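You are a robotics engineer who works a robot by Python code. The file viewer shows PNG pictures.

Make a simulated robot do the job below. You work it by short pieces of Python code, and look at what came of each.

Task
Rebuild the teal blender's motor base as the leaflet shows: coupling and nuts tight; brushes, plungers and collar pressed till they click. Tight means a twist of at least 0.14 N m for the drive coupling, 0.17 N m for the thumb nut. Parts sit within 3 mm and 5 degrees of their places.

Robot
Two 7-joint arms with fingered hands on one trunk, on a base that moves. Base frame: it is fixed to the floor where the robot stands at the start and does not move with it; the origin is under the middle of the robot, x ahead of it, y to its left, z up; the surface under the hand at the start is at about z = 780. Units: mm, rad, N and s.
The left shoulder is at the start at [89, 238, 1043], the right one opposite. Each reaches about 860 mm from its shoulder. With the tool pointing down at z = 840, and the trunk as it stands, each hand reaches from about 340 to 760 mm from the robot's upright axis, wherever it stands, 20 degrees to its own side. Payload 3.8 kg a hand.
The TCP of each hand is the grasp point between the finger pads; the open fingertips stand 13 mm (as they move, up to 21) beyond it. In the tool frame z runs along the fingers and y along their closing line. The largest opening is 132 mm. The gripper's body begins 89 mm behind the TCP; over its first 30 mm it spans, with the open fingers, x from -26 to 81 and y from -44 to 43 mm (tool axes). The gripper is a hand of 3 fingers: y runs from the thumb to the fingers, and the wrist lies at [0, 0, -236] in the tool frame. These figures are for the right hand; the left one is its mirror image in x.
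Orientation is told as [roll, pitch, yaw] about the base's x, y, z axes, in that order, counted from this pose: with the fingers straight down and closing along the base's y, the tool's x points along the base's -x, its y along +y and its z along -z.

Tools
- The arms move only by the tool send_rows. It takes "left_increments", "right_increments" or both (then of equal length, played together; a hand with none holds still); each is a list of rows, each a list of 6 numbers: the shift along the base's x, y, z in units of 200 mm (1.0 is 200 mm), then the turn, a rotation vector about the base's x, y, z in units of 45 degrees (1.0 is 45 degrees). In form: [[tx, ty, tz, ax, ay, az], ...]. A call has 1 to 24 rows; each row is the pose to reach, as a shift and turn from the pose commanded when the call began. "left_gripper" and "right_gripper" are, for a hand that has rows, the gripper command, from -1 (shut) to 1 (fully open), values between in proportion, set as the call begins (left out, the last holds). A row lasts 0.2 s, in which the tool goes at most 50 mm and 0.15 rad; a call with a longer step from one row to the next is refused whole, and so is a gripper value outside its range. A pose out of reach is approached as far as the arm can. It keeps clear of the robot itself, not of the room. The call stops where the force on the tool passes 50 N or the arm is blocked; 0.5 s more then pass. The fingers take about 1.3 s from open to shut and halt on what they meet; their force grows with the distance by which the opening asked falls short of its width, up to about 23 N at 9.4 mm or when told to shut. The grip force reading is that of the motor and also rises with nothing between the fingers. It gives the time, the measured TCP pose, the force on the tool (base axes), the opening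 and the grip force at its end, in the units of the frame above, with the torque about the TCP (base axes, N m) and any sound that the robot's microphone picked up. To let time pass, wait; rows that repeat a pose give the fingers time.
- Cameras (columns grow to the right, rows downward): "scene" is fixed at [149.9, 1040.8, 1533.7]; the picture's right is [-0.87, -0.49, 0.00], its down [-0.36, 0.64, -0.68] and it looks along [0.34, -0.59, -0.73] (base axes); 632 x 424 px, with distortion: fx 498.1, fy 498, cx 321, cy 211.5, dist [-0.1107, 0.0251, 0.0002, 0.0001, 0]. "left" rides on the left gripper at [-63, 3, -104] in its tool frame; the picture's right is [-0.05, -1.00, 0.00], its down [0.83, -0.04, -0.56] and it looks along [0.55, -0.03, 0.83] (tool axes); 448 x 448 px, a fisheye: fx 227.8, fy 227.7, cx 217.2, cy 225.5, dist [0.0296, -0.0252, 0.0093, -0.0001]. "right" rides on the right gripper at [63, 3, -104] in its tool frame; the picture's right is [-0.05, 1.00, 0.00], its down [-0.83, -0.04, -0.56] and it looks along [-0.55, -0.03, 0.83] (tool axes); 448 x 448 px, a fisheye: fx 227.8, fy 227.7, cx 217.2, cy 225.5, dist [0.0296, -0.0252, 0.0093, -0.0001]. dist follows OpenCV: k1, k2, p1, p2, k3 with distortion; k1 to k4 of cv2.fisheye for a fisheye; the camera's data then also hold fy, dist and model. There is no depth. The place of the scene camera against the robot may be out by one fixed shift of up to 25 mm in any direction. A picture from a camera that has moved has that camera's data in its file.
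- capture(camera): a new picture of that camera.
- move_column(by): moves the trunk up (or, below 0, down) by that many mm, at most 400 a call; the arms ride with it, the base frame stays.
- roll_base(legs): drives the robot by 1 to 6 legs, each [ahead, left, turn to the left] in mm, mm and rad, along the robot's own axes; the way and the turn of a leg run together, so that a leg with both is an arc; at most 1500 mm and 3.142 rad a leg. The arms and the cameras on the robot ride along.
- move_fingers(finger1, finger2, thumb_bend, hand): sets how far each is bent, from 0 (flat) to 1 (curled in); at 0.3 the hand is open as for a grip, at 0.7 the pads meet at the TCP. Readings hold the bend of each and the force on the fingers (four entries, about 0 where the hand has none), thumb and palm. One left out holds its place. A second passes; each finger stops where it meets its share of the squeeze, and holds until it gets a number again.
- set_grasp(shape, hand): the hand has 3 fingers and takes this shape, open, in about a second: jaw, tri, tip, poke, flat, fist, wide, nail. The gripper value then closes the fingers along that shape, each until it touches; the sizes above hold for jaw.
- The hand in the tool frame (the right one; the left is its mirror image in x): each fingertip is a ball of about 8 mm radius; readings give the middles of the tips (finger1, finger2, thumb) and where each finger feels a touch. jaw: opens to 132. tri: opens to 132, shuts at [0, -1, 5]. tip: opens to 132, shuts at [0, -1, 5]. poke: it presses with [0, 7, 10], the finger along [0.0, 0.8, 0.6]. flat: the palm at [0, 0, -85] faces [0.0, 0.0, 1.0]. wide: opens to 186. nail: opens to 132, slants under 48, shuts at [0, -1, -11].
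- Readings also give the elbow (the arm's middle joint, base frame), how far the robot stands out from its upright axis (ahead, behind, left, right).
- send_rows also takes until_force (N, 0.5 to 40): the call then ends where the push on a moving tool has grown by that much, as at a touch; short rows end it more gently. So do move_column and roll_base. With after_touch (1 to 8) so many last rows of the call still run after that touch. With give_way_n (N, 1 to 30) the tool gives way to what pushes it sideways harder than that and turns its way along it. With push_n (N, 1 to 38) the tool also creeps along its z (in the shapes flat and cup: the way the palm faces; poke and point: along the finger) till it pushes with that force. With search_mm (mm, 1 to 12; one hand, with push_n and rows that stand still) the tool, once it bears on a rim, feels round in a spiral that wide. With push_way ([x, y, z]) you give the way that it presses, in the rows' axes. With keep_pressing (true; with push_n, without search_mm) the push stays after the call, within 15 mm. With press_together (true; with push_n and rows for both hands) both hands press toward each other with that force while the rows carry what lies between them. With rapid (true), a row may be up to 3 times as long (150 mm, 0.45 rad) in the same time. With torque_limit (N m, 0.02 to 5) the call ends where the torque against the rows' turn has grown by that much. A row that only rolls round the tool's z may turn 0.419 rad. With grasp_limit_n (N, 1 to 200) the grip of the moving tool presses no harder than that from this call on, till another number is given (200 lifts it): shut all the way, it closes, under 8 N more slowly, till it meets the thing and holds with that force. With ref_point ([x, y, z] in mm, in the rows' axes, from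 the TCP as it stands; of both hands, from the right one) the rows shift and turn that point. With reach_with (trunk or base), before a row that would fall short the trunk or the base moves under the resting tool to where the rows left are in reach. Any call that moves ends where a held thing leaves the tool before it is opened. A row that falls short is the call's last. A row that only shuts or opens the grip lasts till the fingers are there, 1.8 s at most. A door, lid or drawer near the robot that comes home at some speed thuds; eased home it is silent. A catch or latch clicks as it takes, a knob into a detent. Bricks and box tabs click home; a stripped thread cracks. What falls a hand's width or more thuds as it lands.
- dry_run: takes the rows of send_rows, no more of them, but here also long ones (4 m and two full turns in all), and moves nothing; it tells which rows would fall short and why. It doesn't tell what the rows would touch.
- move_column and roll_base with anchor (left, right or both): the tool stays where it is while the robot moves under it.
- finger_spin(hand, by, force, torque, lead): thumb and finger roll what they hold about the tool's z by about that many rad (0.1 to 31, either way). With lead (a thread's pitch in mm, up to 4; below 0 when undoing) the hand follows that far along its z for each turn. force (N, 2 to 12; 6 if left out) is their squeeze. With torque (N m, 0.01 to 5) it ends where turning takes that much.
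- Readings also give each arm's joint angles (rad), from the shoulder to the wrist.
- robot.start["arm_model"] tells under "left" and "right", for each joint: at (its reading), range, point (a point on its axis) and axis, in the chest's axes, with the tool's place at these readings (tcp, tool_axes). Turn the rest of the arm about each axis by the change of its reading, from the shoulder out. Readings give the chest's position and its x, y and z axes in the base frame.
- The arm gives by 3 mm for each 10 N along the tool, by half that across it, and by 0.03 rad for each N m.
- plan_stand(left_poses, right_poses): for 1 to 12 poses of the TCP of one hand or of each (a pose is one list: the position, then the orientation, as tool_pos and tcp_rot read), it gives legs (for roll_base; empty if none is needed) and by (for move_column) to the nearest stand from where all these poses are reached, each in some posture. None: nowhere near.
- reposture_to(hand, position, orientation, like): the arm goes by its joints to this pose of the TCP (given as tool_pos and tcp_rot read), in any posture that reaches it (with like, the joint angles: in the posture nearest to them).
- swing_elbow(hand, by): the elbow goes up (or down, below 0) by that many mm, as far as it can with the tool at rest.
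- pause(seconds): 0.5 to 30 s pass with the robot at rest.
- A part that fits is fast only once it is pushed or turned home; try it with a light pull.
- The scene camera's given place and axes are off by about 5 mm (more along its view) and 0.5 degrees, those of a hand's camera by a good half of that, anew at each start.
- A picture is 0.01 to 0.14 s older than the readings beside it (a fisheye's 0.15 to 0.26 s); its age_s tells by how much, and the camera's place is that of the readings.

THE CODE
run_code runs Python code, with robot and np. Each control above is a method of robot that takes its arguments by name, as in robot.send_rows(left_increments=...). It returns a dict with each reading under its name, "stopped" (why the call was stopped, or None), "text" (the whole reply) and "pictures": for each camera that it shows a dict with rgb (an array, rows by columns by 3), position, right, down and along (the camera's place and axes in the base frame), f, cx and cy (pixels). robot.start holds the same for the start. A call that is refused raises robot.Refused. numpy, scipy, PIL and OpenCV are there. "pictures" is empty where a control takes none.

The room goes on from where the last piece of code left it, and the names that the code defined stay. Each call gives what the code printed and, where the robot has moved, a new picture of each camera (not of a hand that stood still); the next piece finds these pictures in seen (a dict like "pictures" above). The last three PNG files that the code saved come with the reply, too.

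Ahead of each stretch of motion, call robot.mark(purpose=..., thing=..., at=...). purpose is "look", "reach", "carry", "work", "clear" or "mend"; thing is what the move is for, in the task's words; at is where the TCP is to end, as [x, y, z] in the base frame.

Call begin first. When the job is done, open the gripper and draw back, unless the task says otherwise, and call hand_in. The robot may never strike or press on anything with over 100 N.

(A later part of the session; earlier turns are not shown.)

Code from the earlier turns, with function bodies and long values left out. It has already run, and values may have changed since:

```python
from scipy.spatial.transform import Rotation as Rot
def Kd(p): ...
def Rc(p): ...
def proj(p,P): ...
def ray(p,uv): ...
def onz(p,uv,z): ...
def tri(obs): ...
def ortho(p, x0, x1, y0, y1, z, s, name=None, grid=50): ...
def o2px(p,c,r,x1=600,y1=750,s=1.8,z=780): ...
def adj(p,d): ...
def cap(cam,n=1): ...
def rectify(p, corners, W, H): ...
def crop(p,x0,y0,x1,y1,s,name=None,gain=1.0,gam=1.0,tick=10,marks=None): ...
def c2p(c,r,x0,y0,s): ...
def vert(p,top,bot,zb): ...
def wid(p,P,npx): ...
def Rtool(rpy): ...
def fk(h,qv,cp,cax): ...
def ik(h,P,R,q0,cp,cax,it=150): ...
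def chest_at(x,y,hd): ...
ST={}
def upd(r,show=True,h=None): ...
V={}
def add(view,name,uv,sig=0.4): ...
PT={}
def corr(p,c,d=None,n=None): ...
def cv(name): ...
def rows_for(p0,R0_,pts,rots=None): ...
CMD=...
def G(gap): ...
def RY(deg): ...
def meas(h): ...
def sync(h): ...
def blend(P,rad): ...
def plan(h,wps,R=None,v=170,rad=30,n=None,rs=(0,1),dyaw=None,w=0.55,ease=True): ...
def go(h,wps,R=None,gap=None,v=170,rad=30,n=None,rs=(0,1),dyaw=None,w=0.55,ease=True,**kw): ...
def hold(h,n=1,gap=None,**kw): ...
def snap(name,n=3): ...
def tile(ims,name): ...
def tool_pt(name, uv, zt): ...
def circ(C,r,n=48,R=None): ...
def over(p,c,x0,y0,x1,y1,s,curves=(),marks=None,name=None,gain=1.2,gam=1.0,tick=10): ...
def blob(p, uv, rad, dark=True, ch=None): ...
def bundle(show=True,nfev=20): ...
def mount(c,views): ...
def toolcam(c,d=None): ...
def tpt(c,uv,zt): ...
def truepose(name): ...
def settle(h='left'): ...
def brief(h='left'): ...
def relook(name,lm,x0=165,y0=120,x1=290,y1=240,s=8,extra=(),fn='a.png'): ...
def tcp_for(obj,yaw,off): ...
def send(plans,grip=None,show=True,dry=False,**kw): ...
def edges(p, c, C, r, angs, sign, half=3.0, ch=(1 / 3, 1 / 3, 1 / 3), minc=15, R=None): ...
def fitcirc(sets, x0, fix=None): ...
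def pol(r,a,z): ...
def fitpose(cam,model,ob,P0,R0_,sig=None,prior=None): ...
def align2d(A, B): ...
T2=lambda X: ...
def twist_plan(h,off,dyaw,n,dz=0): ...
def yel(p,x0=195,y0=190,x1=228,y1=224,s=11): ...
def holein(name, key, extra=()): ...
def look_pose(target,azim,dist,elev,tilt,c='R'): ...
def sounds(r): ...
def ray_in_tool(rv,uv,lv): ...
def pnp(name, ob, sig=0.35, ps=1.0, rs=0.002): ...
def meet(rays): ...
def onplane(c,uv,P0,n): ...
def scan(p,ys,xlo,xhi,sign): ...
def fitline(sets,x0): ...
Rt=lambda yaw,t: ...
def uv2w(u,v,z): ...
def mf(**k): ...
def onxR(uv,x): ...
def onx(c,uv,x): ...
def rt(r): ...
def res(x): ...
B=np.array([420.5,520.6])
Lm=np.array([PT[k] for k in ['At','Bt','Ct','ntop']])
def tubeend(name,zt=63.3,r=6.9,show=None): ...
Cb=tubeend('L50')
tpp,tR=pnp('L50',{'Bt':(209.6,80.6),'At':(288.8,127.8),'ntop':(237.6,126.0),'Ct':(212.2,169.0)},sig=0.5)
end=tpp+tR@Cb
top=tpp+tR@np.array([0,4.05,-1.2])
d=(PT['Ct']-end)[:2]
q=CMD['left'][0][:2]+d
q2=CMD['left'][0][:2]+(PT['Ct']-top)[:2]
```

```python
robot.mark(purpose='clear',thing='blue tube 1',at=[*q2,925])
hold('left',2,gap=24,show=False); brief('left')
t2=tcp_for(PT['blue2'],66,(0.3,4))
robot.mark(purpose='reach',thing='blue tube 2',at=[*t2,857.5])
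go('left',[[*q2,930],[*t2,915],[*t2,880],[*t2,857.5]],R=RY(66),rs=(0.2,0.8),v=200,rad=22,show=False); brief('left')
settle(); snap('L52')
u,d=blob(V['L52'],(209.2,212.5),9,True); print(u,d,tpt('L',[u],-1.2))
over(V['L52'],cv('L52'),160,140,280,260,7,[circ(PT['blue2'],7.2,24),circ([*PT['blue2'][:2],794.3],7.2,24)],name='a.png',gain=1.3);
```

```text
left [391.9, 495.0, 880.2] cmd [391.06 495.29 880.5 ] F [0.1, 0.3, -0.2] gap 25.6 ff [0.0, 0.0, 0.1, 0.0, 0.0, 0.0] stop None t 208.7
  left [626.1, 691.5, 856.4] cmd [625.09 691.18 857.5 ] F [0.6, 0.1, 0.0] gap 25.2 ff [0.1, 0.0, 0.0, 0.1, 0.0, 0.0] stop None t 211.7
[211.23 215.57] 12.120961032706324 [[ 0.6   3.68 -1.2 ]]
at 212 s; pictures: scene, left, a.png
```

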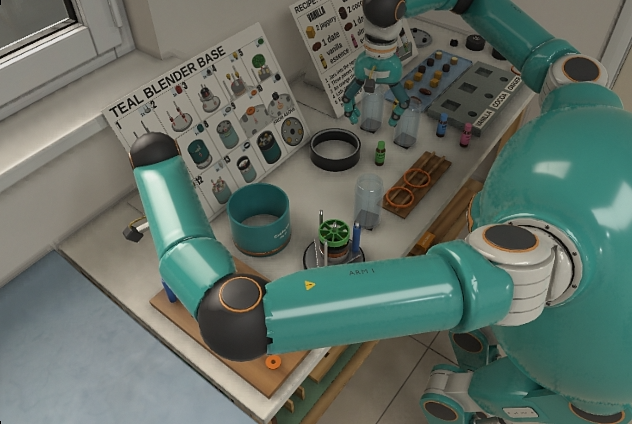

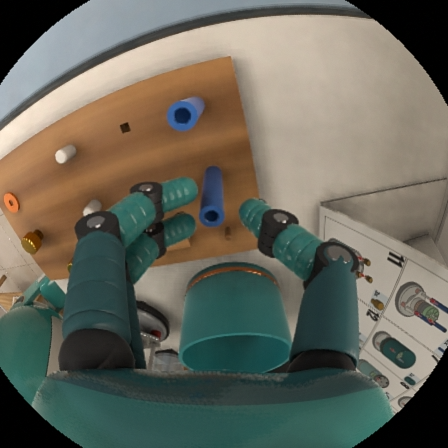

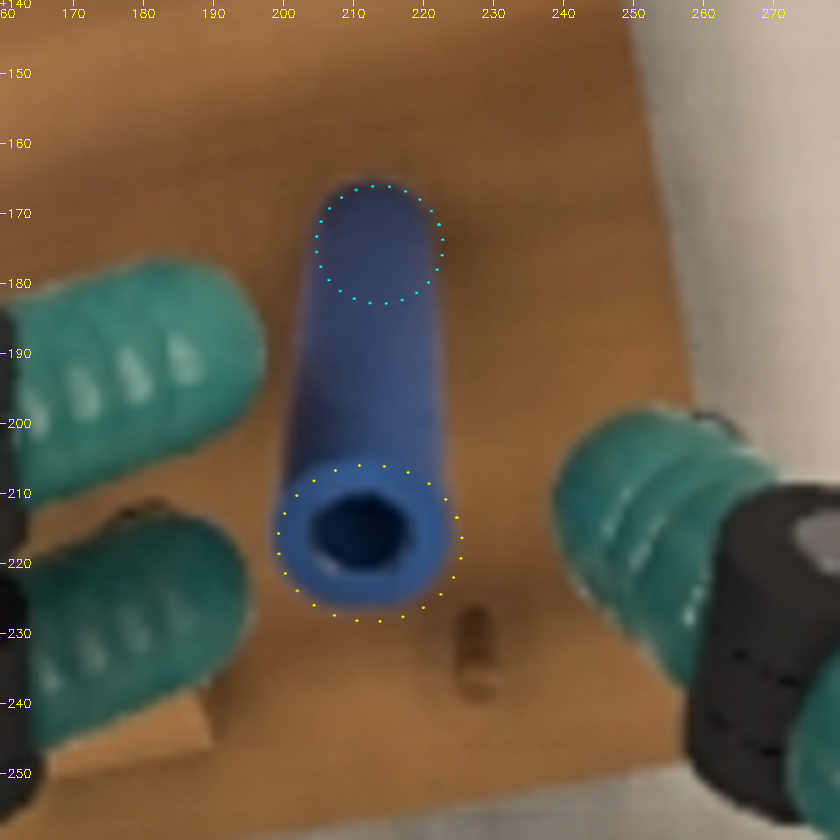

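```python
hold('left',1,gap=0,grasp_limit_n=8,show=False); brief('left')
hv=tcp_for(PT['Bt'],70.5,(0.5,3))
robot.mark(purpose='carry',thing='blue tube 2',at=[*hv,886])
go('left',[[*t2,930],[570,660,975],[*hv,978],[*hv,967]],R=RY(70.5),rs=(0.2,0.9),v=200,rad=35,show=False); brief('left')
settle(); snap('L53'); print(V['L53']['tp'],ST['left_fingertips'])
Cb=tubeend('L53')
u,d=blob(V['L53'],(210.6,214.6),9,True); Ct_=tpt('L',[u],-1.2)[0]; print(Ct_)
Lm=np.array([PT[k] for k in ['At','Bt','Ct','ntop']])
over(V['L53'],cv('L53'),185,140,305,260,8,marks=Lm,name='a.png',gain=1.3); print(proj(cv('L53'),Lm).round(1))
```

```text
left [626.2, 691.5, 856.7] cmd [625.09 691.18 857.5 ] F [0.3, 0.0, -0.5] gap 6.1 ff [2.3, 2.8, 0.0, 0.0, 4.6, 0.1] stop None t 213.7
  left [418.9, 559.6, 967.8] cmd [418.63 560.71 967.  ] F [-0.1, -0.5, -0.1] gap 5.4 ff [3.0, 3.7, 0.1, 0.1, 5.9, 0.0] stop None t 216.4
[419.  559.7 967.8] [[-12.2, 8.8, 5.1], [11.8, 10.2, 4.7], [0.0, -9.7, 3.1]]
tube end (tool) [ 0.65 -0.39 63.3 ] 21 0.23 free r [ 0.49 -0.39 63.3   6.78]
[ 0.76  3.73 -1.2 ]
[[277.3 213.2]
 [215.4 168.5]
 [207.3 237.5]
 [234.3 209.5]]
at 217 s; pictures: scene, left, a.png
```

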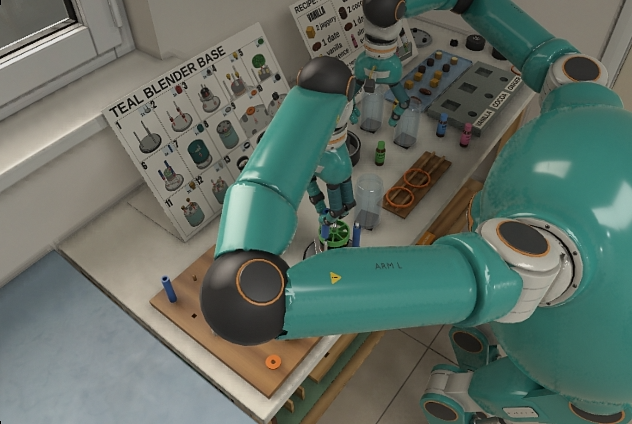

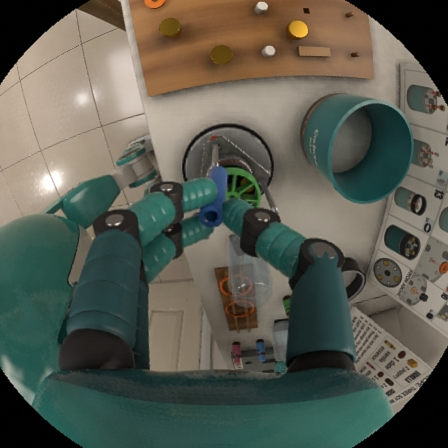

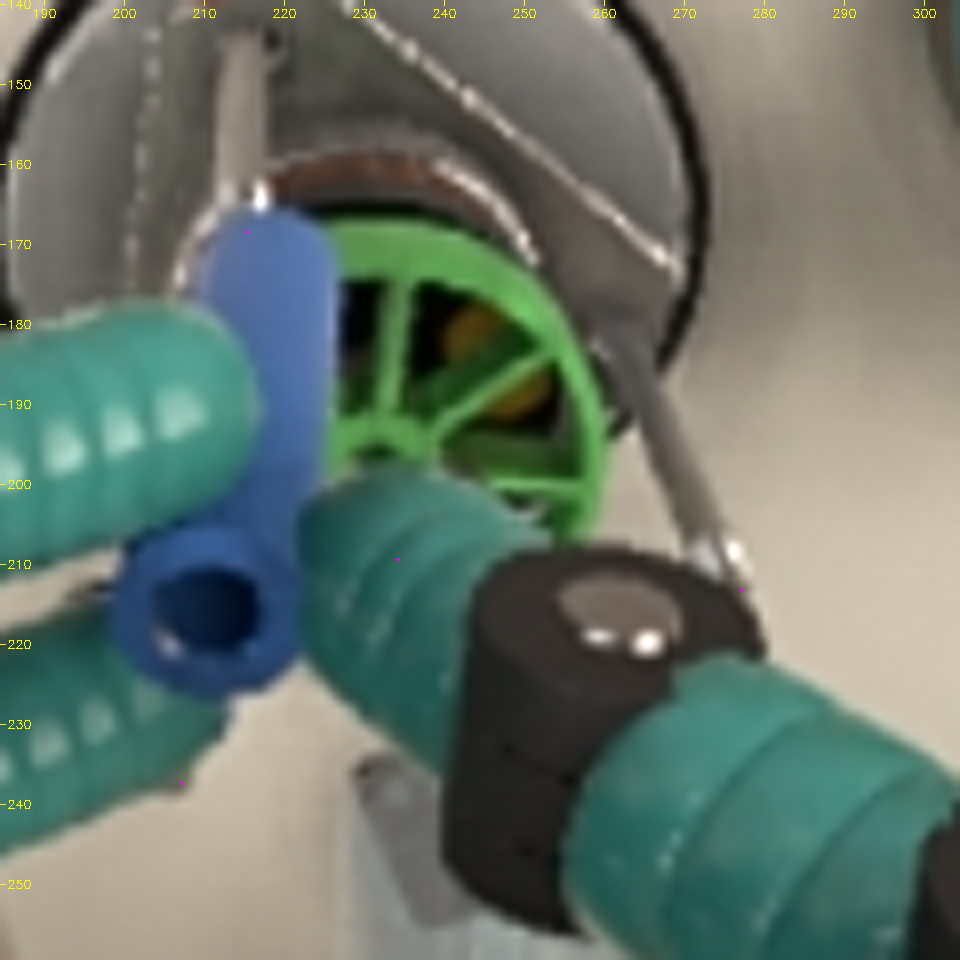

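```python
ks=['nut1','nut2','nut3','wh1','wh2']; Lm=np.array([PT[k] for k in ks]); print(proj(cv('L53'),Lm).round(1))
over(V['L53'],cv('L53'),150,0,320,75,7,marks=Lm,name='a.png',gain=1.3);
```

```text
[[298.9  28.5]
 [222.1  53.5]
 [170.1  25.8]
 [270.6  49.4]
 [262.6   4.8]]
at 217 s; pictures: a.png
```

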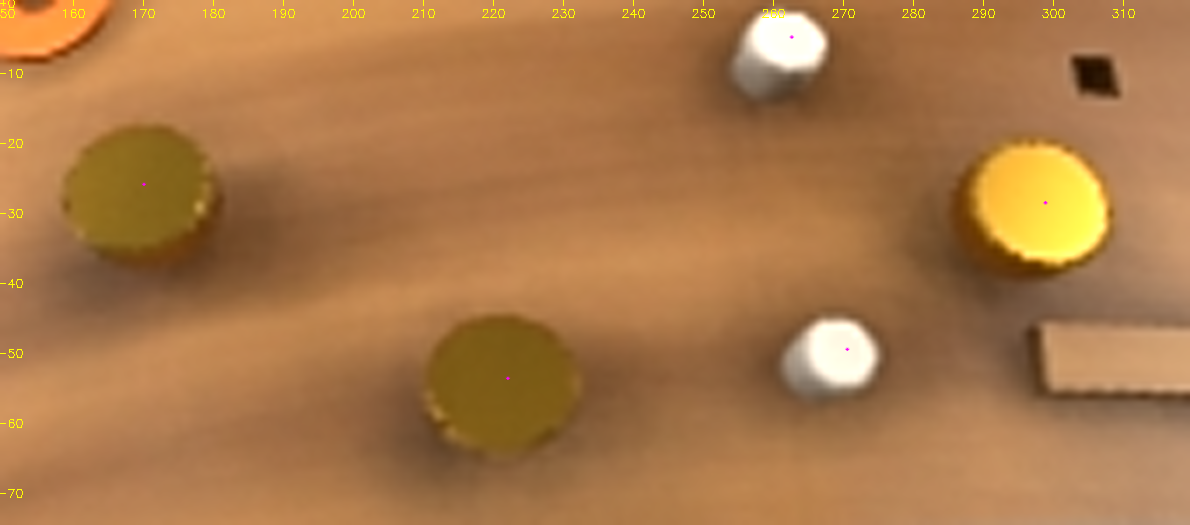

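```python
tpp,tR=pnp('L53',{'nut1':(298.2,28.6),'nut2':(221.4,54.2),'nut3':(169.2,26.3),'wh1':(269.9,49.8),'wh2':(262.1,5.2),'Bt':(215.0,169.0),'At':(276.6,213.5)},sig=0.5)
def level(tpp,tR,top,end,target):
    # hand correction: axis top->end vertical, end over target; returns commanded position and rotation
    ax=tR@(end-top); ax/=np.linalg.norm(ax); v=np.cross(ax,[0,0,-1]); dR=Rot.from_rotvec(v/np.linalg.norm(v)*np.arcsin(np.linalg.norm(v))).as_matrix()
    e2=tpp+dR@tR@end; d=(np.array(target)-e2); print('tilt',np.degrees(np.arcsin(np.linalg.norm(v))).round(2),'shift',d.round(2))
    return d,dR
d,dR=level(tpp,tR,Ct_,Cb,PT['Bt'])
q=CMD['left'][0][:2]+d[:2]; Rn=dR@CMD['left'][1]
go('left',[[*q,966]],R=Rn,n=3,show=False)
go('left',[[*q,948]],v=30,until_force=2.5,show=False); brief('left')
```

```text
L53 pnp [0.51 0.26 0.1 ] [ 0.01 -0.04 -0.03] [ 0.   0.2  0.1 -0.2  0.3  0.   0.  -0.1 -0.1 -0.1 -0.2  0.   0.1  0. ]
tilt 3.69 shift [ 1.47  1.1  -6.64]
  left [420.5, 561.0, 948.1] cmd [420.1  561.81 948.  ] F [-0.6, -0.6, -0.3] gap 6.1 ff [3.3, 3.8, 0.0, 0.0, 6.1, 0.1] stop None t 219.1
at 219 s; pictures: scene, left
```

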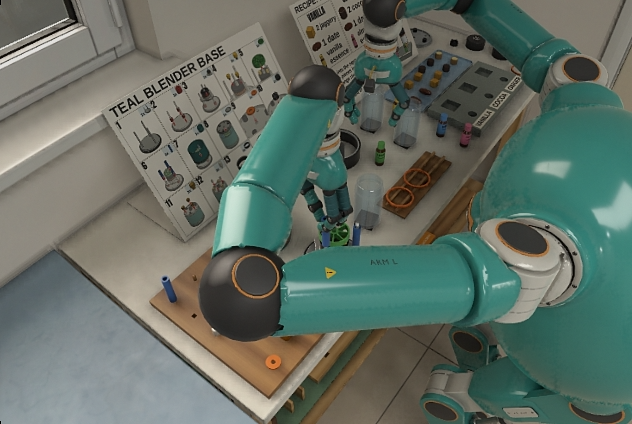

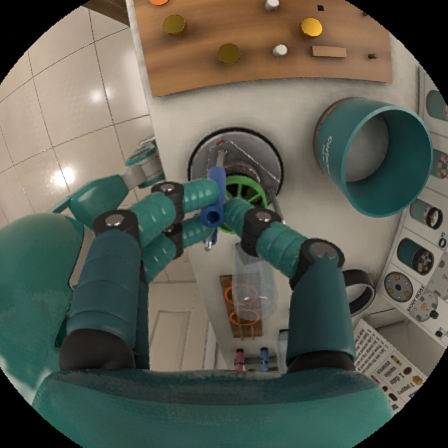

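```python
go('left',[[*q,885.5]],v=80,show=False); brief('left')
snap('L54',1)
crop(V['L54'],150,130,310,270,5,name='a.png',gain=1.3);
```

```text
left [421.3, 559.0, 884.0] cmd [420.1  561.81 885.5 ] F [-0.2, 0.1, -0.1] gap 6.3 ff [3.0, 4.0, 0.0, 0.0, 6.0, 0.0] stop None t 220.8
at 221 s; pictures: scene, left, a.png
```

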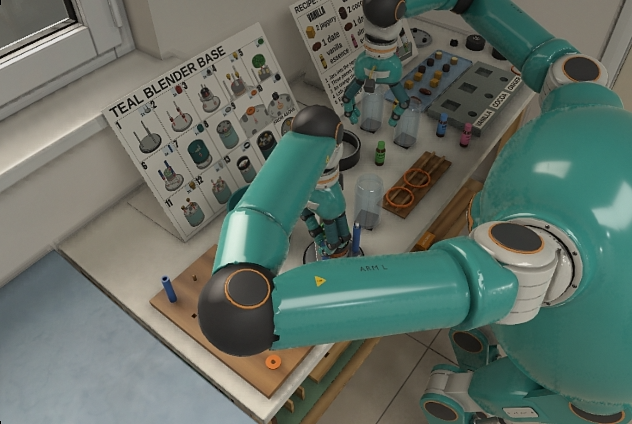

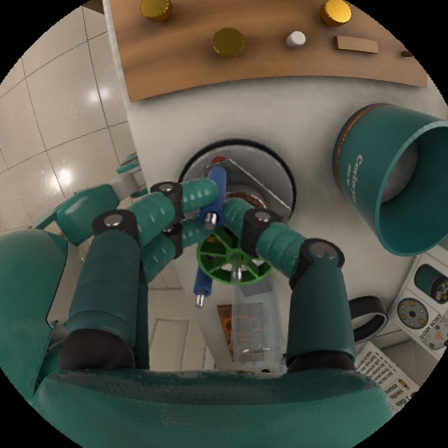

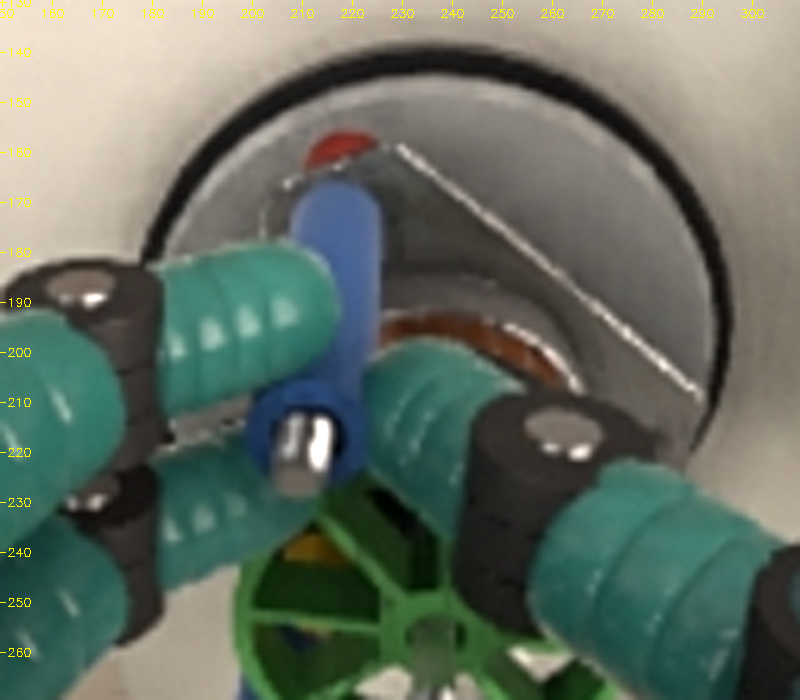

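```python
robot.mark(purpose='clear',thing='blue tube 2',at=[*q,925])
hold('left',2,gap=24,show=False); brief('left')
t3=tcp_for(PT['blue3'],10,(0.4,3.8))
robot.mark(purpose='reach',thing='blue tube 3',at=[*t3,857.5])
go('left',[[*q,932],[*t3,915],[*t3,880],[*t3,857.5]],R=RY(10),rs=(0.15,0.8),v=200,rad=22,show=False); brief('left')
settle(); snap('L55')
u,d=blob(V['L55'],(210,214),9,True); print(u,d,tpt('L',[u],-1.2))
over(V['L55'],cv('L55'),160,140,280,260,7,[circ(PT['blue3'],7.2,24),circ([*PT['blue3'][:2],794.3],7.2,24)],name='a.png',gain=1.3);
```

```text
left [421.4, 559.1, 884.3] cmd [420.1  561.81 885.5 ] F [0.4, -1.0, -0.1] gap 24.3 ff [0.0, 0.1, 0.0, 0.0, 0.0, 0.1] stop None t 222.1
  left [630.0, 742.6, 858.5] cmd [629.53 743.49 857.5 ] F [-0.1, -0.9, 0.4] gap 25.0 ff [0.0, 0.0, 0.0, 0.0, 0.0, 0.0] stop None t 226.4
[210.63 213.1 ] 12.494531415406643 [[-0.96  4.07 -1.2 ]]
at 227 s; pictures: scene, left, a.png
```

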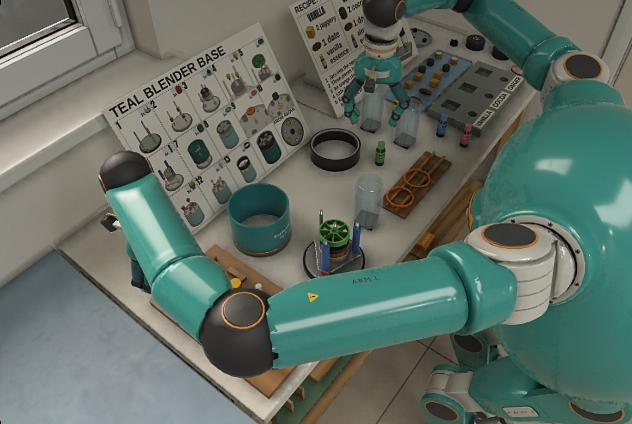

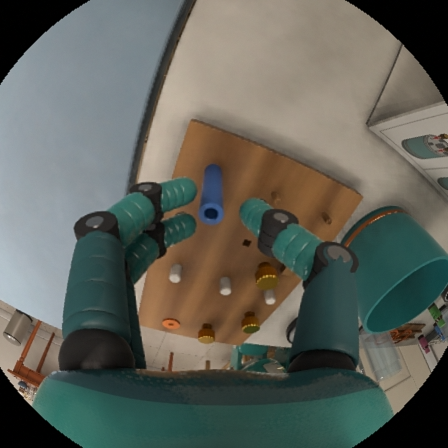

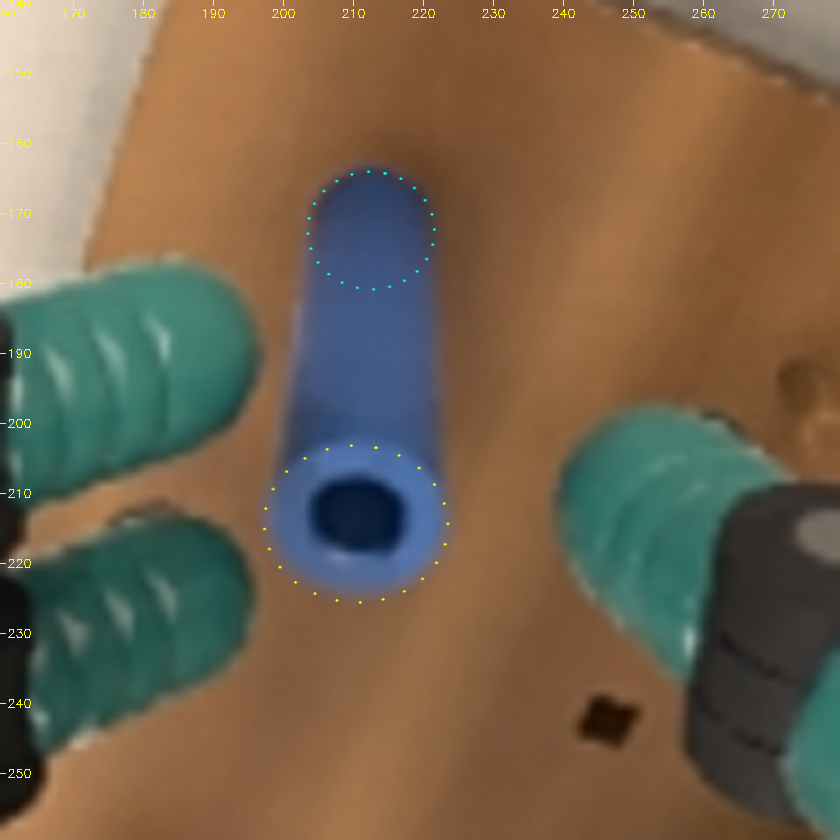

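```python
hold('left',1,gap=0,grasp_limit_n=8,show=False); brief('left')
hv=tcp_for(PT['At'],-49.6,(0.5,2.5))
wp=[[*t3,930],[580,690,975],[*hv,978],[*hv,967]]
go('left',wp,R=RY(-49.6),rs=(0.15,0.9),v=200,rad=35,dry=True)
```

```text
left [629.9, 742.6, 858.7] cmd [629.53 743.49 857.5 ] F [0.0, 0.5, -0.4] gap 4.0 ff [4.3, 3.3, 0.0, 0.1, 7.0, 0.0] stop None t 228.6
every row is in reach
left fingertips at the last pose, as now bent (base frame): [[474.0, 499.0, 962.0], [457.0, 517.0, 962.0], [451.0, 496.0, 963.0]]
at 229 s; pictures: scene, left
```

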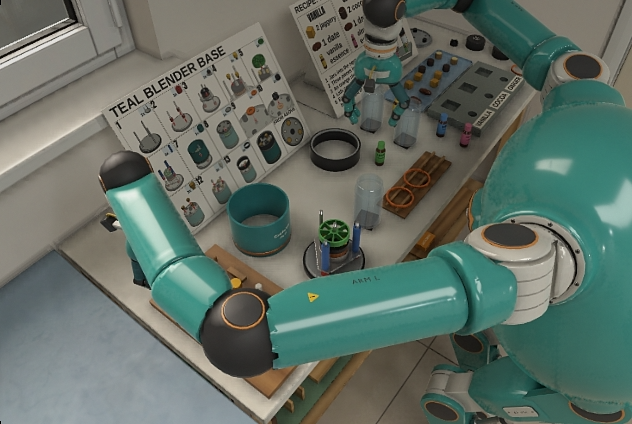

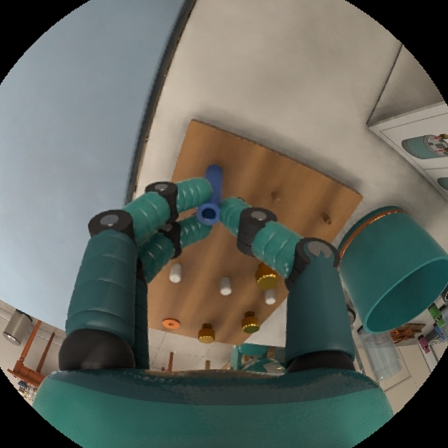

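```python
robot.mark(purpose='carry',thing='blue tube 3',at=[*hv,886])
go('left',wp,R=RY(-49.6),rs=(0.15,0.9),v=200,rad=35,show=False); brief('left')
settle(); snap('L56'); print(V['L56']['tp'],ST['left_fingertips'])
Cb=tubeend('L56')
u,d=blob(V['L56'],(209.5,214.6),9,True); Ct_=tpt('L',[u],-1.2)[0]; print(Ct_)
Lm=np.array([PT[k] for k in ['At','Bt','Ct','ntop']])
over(V['L56'],cv('L56'),175,130,305,260,7,[circ([*B,800.5],54.6)],marks=Lm,name='a.png',gain=1.3); print(proj(cv('L56'),Lm).round(1))
ks=['nut1','nut2','nut3','wh1','wh2','wh3','wash']; Lm=np.array([PT[k] for k in ks]); print(proj(cv('L56'),Lm).round(1))
over(V['L56'],cv('L56'),0,170,150,330,6,marks=Lm,name='b.png',gain=1.3);
```

```text
left [457.2, 500.7, 966.3] cmd [456.7  502.23 967.  ] F [0.1, -1.1, 1.1] gap 3.6 ff [5.2, 3.3, 0.0, 0.0, 6.7, 0.0] stop None t 232.5
[457.3 500.8 966.5] [[-11.7, 10.5, 4.3], [12.7, 9.9, 4.5], [-0.3, -8.4, 4.7]]
tube end (tool) [-1.    2.99 63.3 ] 21 0.25 free r [-1.04  2.99 63.3   6.87]
[-0.56  5.32 -1.2 ]
[[212.9 171.8]
 [205.1 240.2]
 [274.4 216.2]
 [230.9 212.6]]
[[ 90.6 200.3]
 [144.2 230.8]
 [149.7 263.3]
 [118.2 204.3]
 [ 98.8 224.9]
 [ 83.3 242.1]
 [140.7 271.7]]
at 233 s; pictures: scene, left, a.png, b.png
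```

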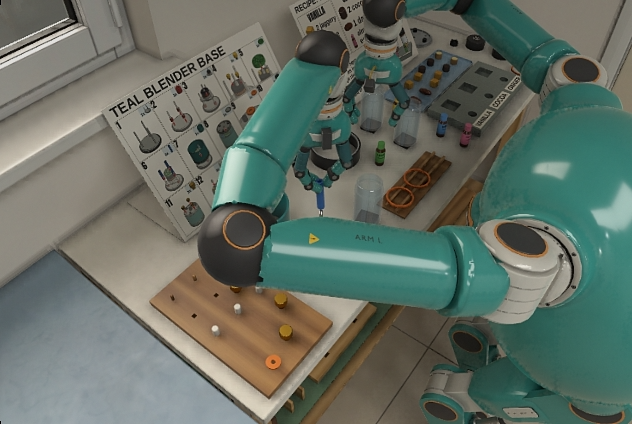

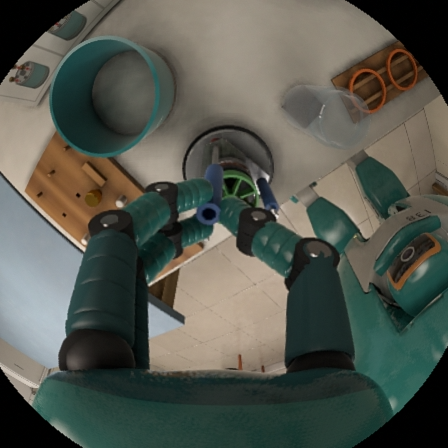

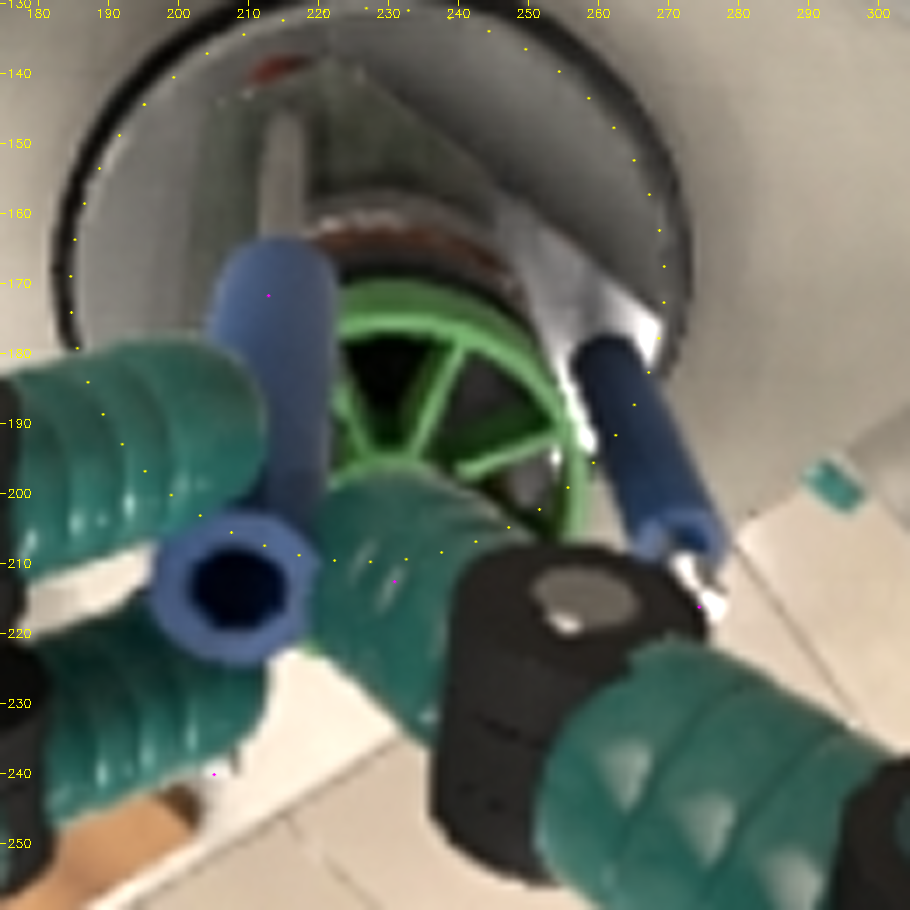

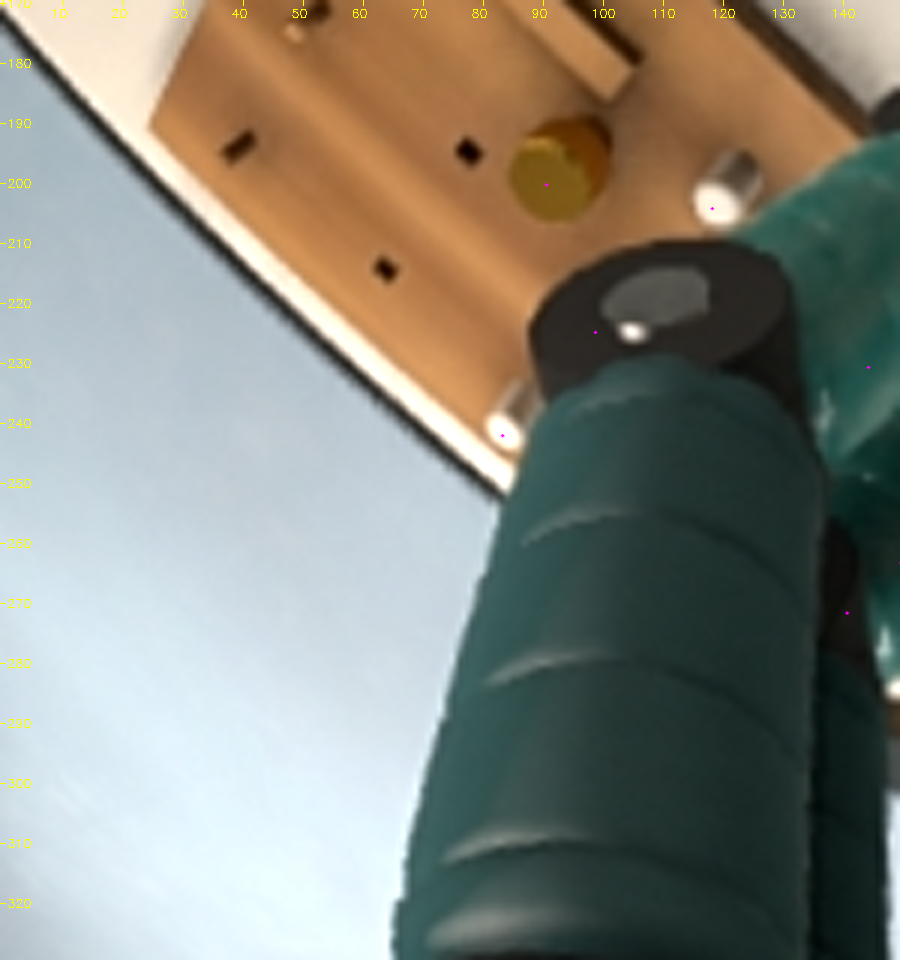

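```python
tpp,tR=pnp('L56',{'nut1':(91.0,199.6),'wh1':(118.6,203.4),'wh3':(83.5,241.3),'Ct':(275.6,215.8),'Bt':(205.6,239.0),'At':(214.3,170.9)},sig=0.5)
d,dR=level(tpp,tR,Ct_,Cb,PT['At'])
q=CMD['left'][0][:2]+d[:2]; Rn=dR@CMD['left'][1]
go('left',[[*q,966]],R=Rn,n=3,show=False)
r=go('left',[[*q,948]],v=30,until_force=2.5,show=False); brief('left')
if not r['stopped']:
    go('left',[[*q,886.5]],v=80,show=False); brief('left')
snap('L57',1)
crop(V['L57'],150,130,310,270,5,name='a.png',gain=1.3);
```

```text
L56 pnp [0.16 1.02 0.05] [0.07 0.   0.05] [ 0.  -0.1  0.1  0.1  0.1  0.2 -0.2 -0.3  0.3  0.4 -0.3 -0.1]
tilt 2.07 shift [-2.42 -0.22 -6.4 ]
  left [454.0, 499.6, 948.1] cmd [454.28 502.   948.  ] F [0.2, -0.5, 0.4] gap 3.7 ff [5.5, 3.2, 0.0, 0.0, 6.9, 0.1] stop None t 235.1
  left [456.9, 500.1, 886.8] cmd [454.28 502.   886.5 ] F [-0.1, 0.8, -0.4] gap 3.2 ff [5.5, 3.9, 0.0, 0.1, 6.8, 0.0] stop None t 236.4
at 236 s; pictures: scene, left, a.png
```

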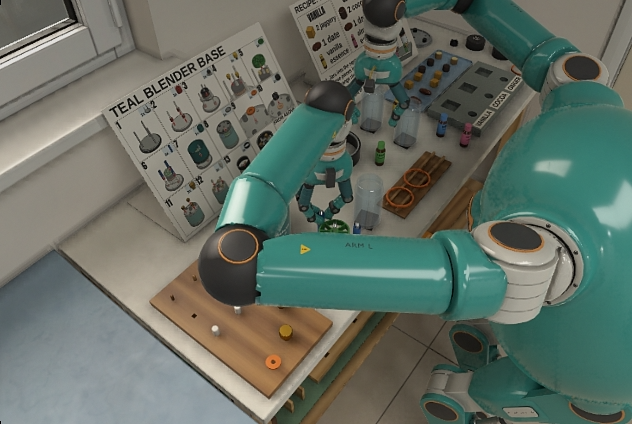

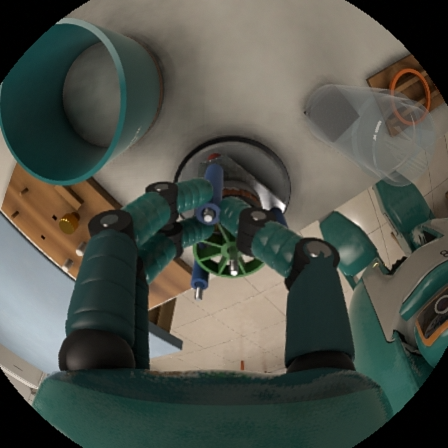

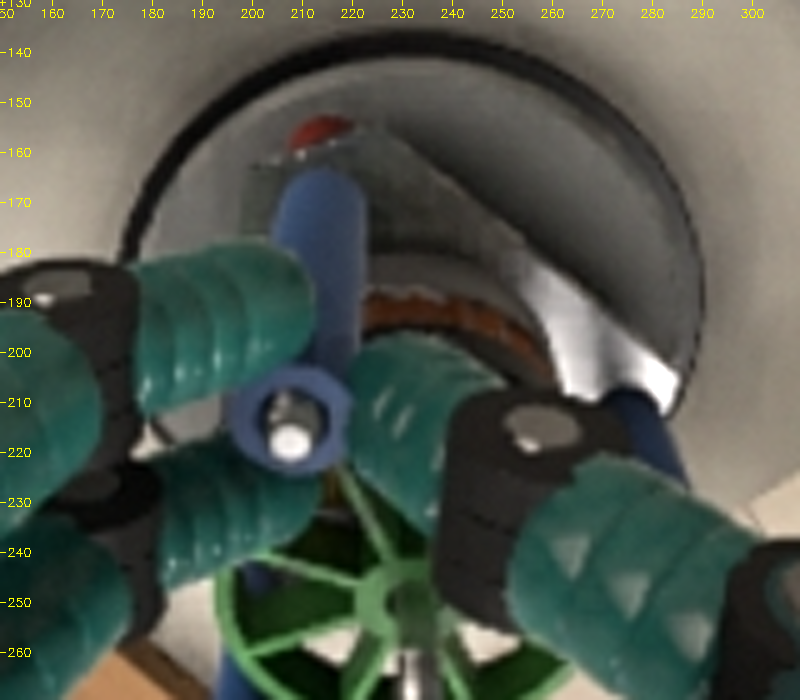

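```python
H=np.array([582,531,869.]); sets=[]; ims=[]
for it in range(2):
    sets=[]
    for nm in ['L50','L53','L56']:
        c=cv(nm); p=V[nm]
        e=edges(p,c,H,56.5 if it==0 else ri,np.arange(0,360,5),+1,4 if it==0 else 2,(0,0.5,0.5),8)
        sets.append((c,e))
    x,er=fitcirc(sets,[*H,56.5]); print(x,er,[len(s[1]) for s in sets]); H=x[:3]; ri=x[3]
for nm in ['L50','L53','L56']:
    c=cv(nm); u=proj(c,H-[0,0,20])[0].astype(int)
    ims.append(over(V[nm],c,max(u[0]-75,0),max(u[1]-75,0),min(u[0]+75,448),u[1]+75,4,[circ(H,ri),circ(H,59.3),circ([*H[:2],781],59.3)],gain=1.3,tick=20))
tile(ims,'a.png')
```

```text
[583.09 528.34 870.03  55.94] 1.4067513660705002 [50, 64, 62]
[583.33 528.21 869.91  55.82] 0.5476980346083187 [54, 65, 63]
at 236 s; pictures: a.png
```

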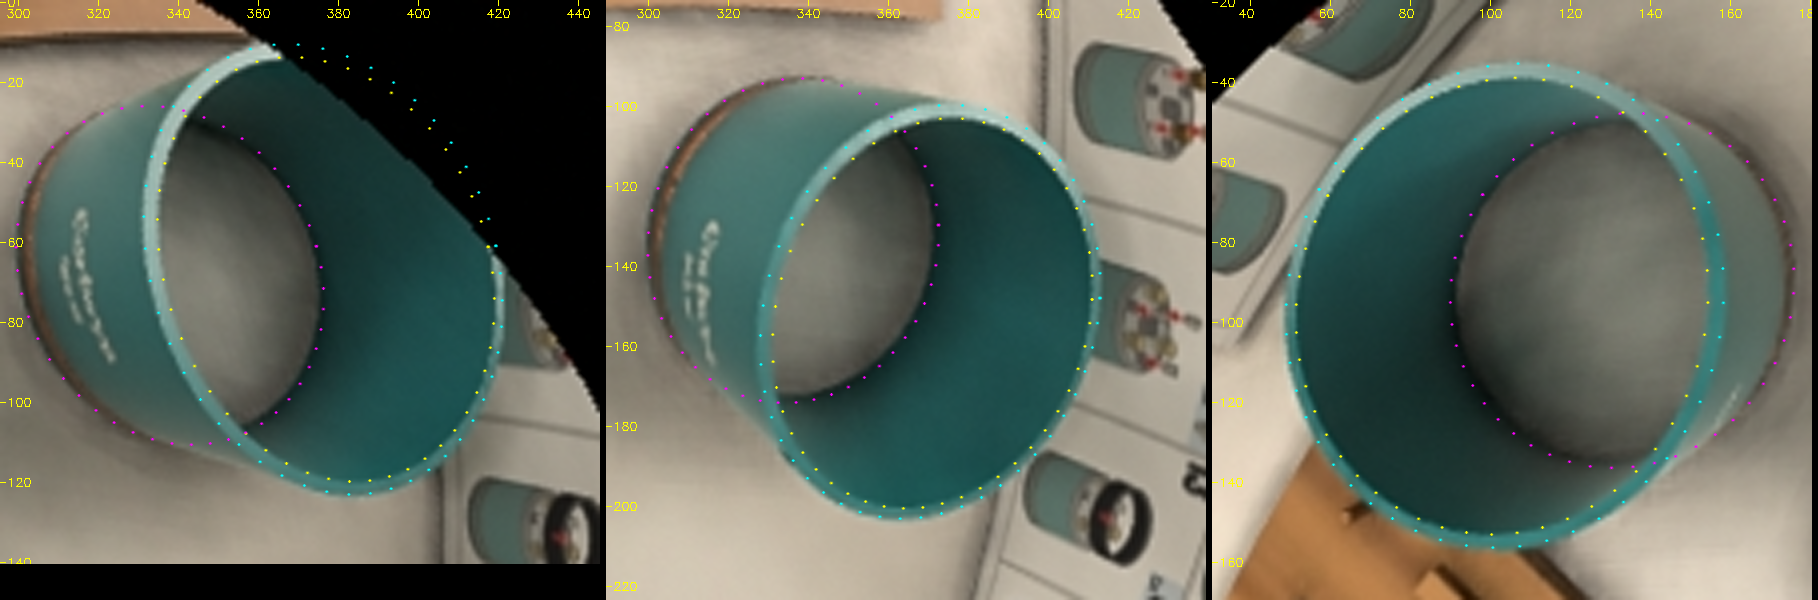

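```python
robot.mark(purpose='clear',thing='blue tube 3',at=[*q,925])
hold('left',2,gap=24,show=False); brief('left')
HY=-49.6; th=tcp_for(H,HY,(0.3,0.2))
robot.mark(purpose='reach',thing='teal housing',at=[*th,850])
go('left',[[*q,932],[*th,925],[*th,892]],R=RY(HY),gap=132,v=150,rad=22,show=False); brief('left')
settle(); snap('L58'); print(V['L58']['tp'],ST['left_fingertips'])
c=cv('L58'); e=edges(V['L58'],c,H,ri,np.arange(0,360,5),+1,3,(0,0.5,0.5),8); print(len(e),fitcirc([(c,e)],[*H,ri],{3:ri}))
over(V['L58'],c,60,50,400,330,3,[circ(H,ri),circ(H,59.3)],name='a.png',gain=1.3,tick=20);
```

```text
left [456.8, 500.0, 887.0] cmd [454.28 502.   886.5 ] F [0.1, -0.5, 0.2] gap 24.6 ff [0.0, 0.0, 0.0, 0.1, 0.0, 0.0] stop None t 237.8
  left [584.0, 525.1, 892.7] cmd [583.37 527.85 892.  ] F [0.8, 0.8, -0.7] gap 131.5 ff [0.1, 0.0, 0.0, 0.0, 0.0, 0.1] stop None t 240.1
[584.1 525.1 892.6] [[-12.1, 73.4, 4.4], [11.9, 74.1, 5.6], [-0.4, -74.5, 3.5]]
47 (array([585.14, 527.48, 869.48,  55.82]), np.float64(0.4478630027415144))
at 241 s; pictures: scene, left, a.png
```

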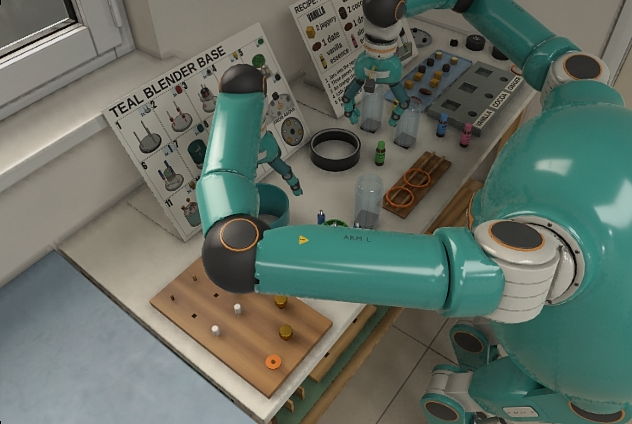

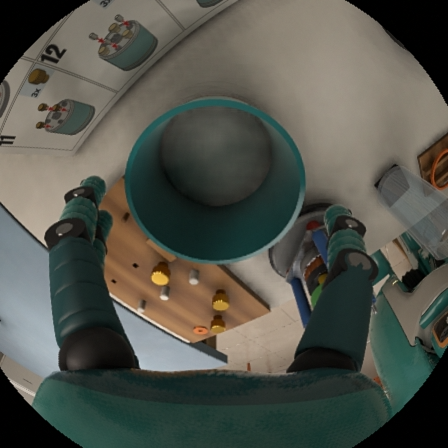

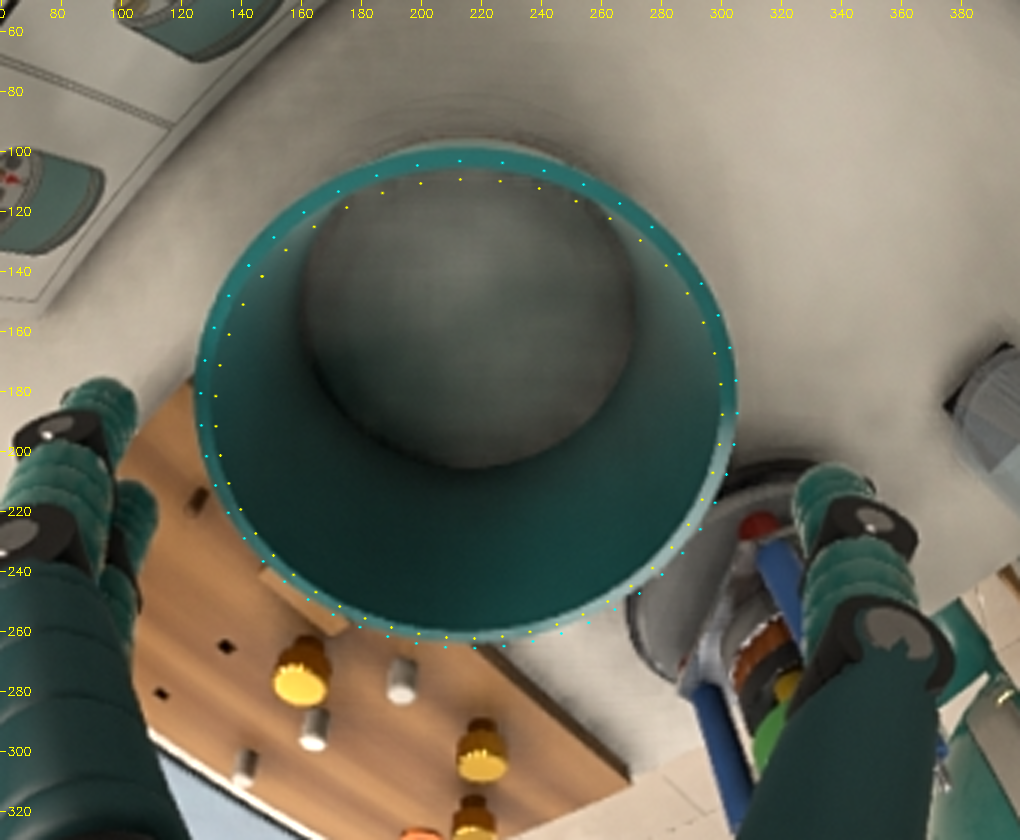

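```python
th=CMD['left'][0][:2]+[1.0,2.0]
go('left',[[*th,885],[*th,850]],v=70,rad=3,show=False); brief('left')
hold('left',1,gap=95,grasp_limit_n=12,show=False); brief('left')
settle(); brief('left'); print(ST['left_fingertips'],ST['left_mean force']); snap('L59')
k=toolcam('L'); Ct_=np.array([0,0,-20.])
for it in range(2):
    e=edges(V['L59'],k,Ct_,ri,np.arange(0,360,5),+1,4-it*2,(0,0.5,0.5),8); x,er=fitcirc([(k,e)],[*Ct_,ri],{3:ri}); Ct_=x[:3]; print(len(e),x,er)
over(V['L59'],k,40,50,400,360,3,[circ(Ct_,ri),circ(Ct_,59.3),circ(Ct_+[0,0,89],ri)],name='a.png',gain=1.3,tick=20);
```

```text
left [585.1, 528.8, 850.6] cmd [584.37 529.85 850.  ] F [-0.3, -0.9, -0.1] gap 131.5 ff [0.1, 0.0, 0.0, 0.1, 0.3, 0.0] stop None t 241.7
  left [585.5, 529.3, 850.6] cmd [584.37 529.85 850.  ] F [1.2, 0.4, 1.0] gap 117.8 ff [6.3, 7.6, 0.0, 0.1, 13.3, 0.1] stop None t 243.0
  left [585.4, 529.2, 850.6] cmd [584.37 529.85 850.  ] F [1.4, 0.2, 1.2] gap 116.1 ff [6.0, 7.4, 0.1, 0.1, 13.0, 0.1] stop None t 243.5
[[-12.6, 65.6, 6.2], [11.7, 65.0, 4.8], [0.3, -67.2, 4.1]] [0.25, 0.36, 0.6]
40 [ -0.39   0.24 -19.26  55.82] 0.808140580153862
39 [ -0.38   0.27 -19.28  55.82] 0.21413661994151725
at 244 s; pictures: scene, left, a.png
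```

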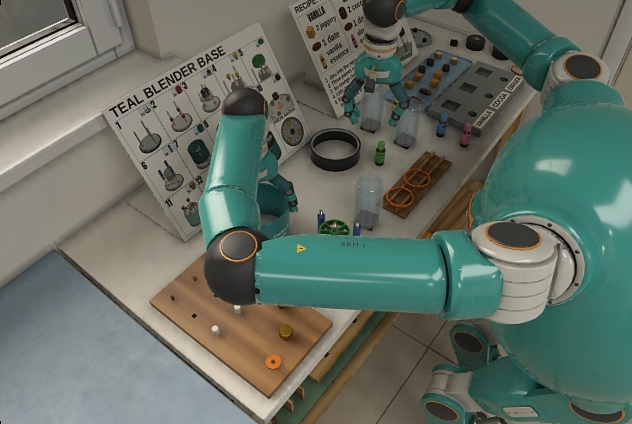

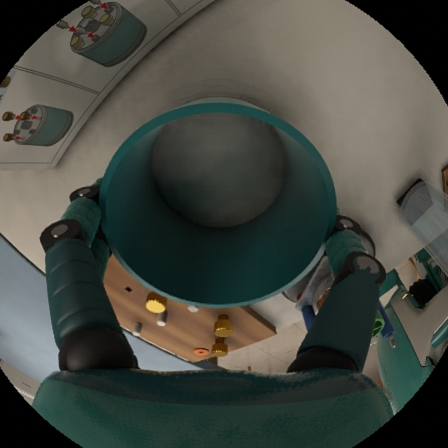

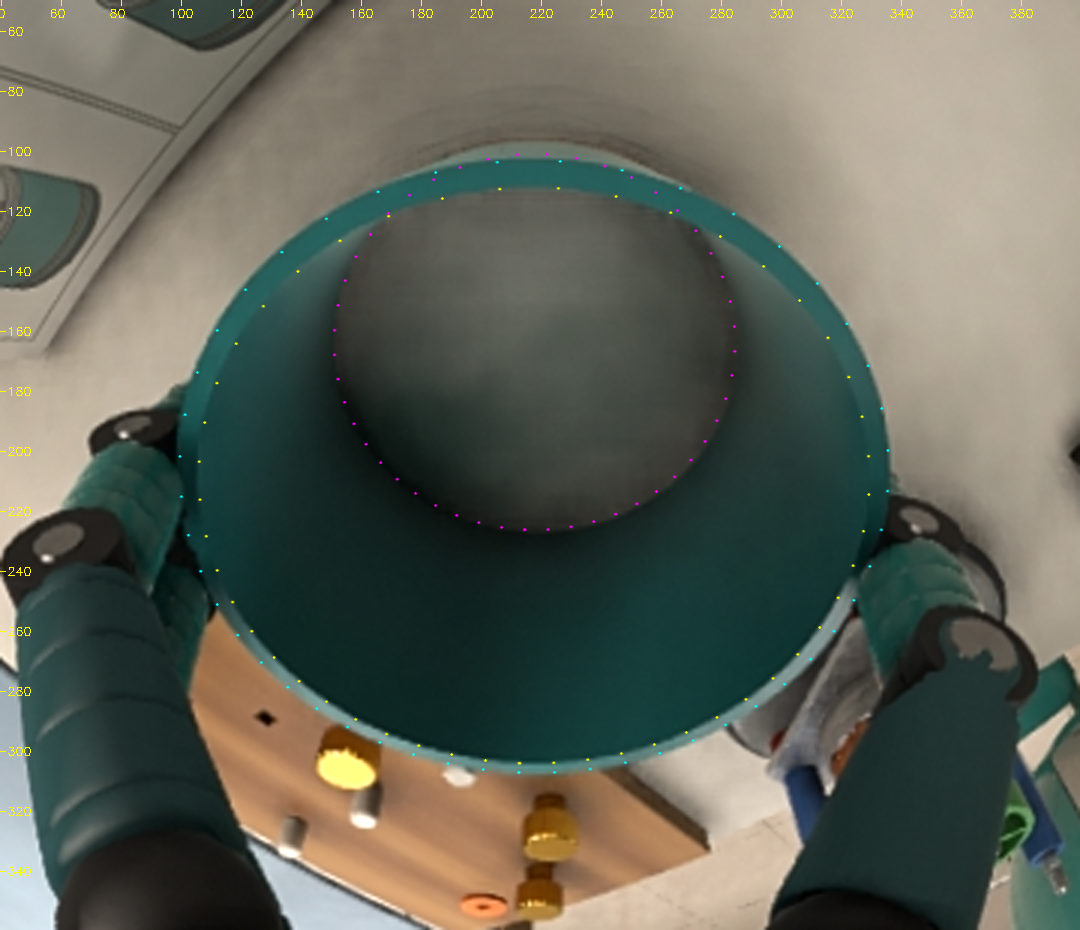

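```python
hv=tcp_for(B,HY,(-0.4,0.3))+[0,1.0]
robot.mark(purpose='carry',thing='teal housing',at=[*hv,865])
go('left',[[*th,988],[*hv,988],[*hv,976]],v=150,rad=18,show=False); brief('left')
settle(); print(ST['left_fingertips'],ST['left_mean force']); snap('L60'); print(V['L60']['tp'])
def housing(nm):
    k=toolcam('L'); Ct_=np.array([0,0,-19.3]); Cb=np.array([0,0,69.7])
    for it in range(2):
        e=edges(V[nm],k,Ct_,ri,np.arange(0,360,5),+1,4-it*2,(0,0.5,0.5),8); x,er=fitcirc([(k,e)],[*Ct_,ri],{3:ri}); Ct_=x[:3]
        e2=edges(V[nm],k,Cb,ri,np.arange(-110,111,5),-1,4-it*2,(1,0,0),5); x,er2=fitcirc([(k,e2)],[*Cb,ri],{3:ri,2:Ct_[2]+89}); Cb=x[:3]
    print('top',Ct_,len(e),er,'bottom',Cb,len(e2),er2); return Ct_,Cb
Ct_,Cb=housing('L60'); housing('L59')
c=cv('L60'); tpp,tR=truepose('L60'); Lm=np.array([PT[k] for k in ['At','Bt','Ct','ntop']]); print(proj(c,Lm).round(1))
over(V['L60'],c,130,85,310,245,6,[circ(tpp+tR@Cb,ri),circ([*B,800.5],54.6)],marks=Lm,name='a.png',gain=1.5,tick=10);
```

```text
left [420.7, 521.1, 976.7] cmd [420.01 521.71 976.  ] F [0.3, 0.0, -1.2] gap 115.8 ff [5.6, 7.4, 0.0, 0.0, 12.8, 0.0] stop None t 246.6
[[-12.6, 65.6, 6.2], [12.0, 63.6, 5.2], [0.3, -67.2, 4.1]] [-0.27, -0.17, -1.22]
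[420.8 521.  976.3]
top [ -0.41  -0.04 -19.25] 38 0.18511938295438143 bottom [ 0.98 -0.7  69.75] 45 0.5565788820278856
top [ -0.41   0.26 -19.29] 39 0.21221646968288294 bottom [ 0.51 -0.42 69.71] 23 0.362479078615238
[[196.3 121.3]
 [190.  199.1]
 [263.1 171.1]
 [216.1 165.8]]
at 247 s; pictures: scene, left, a.png
```

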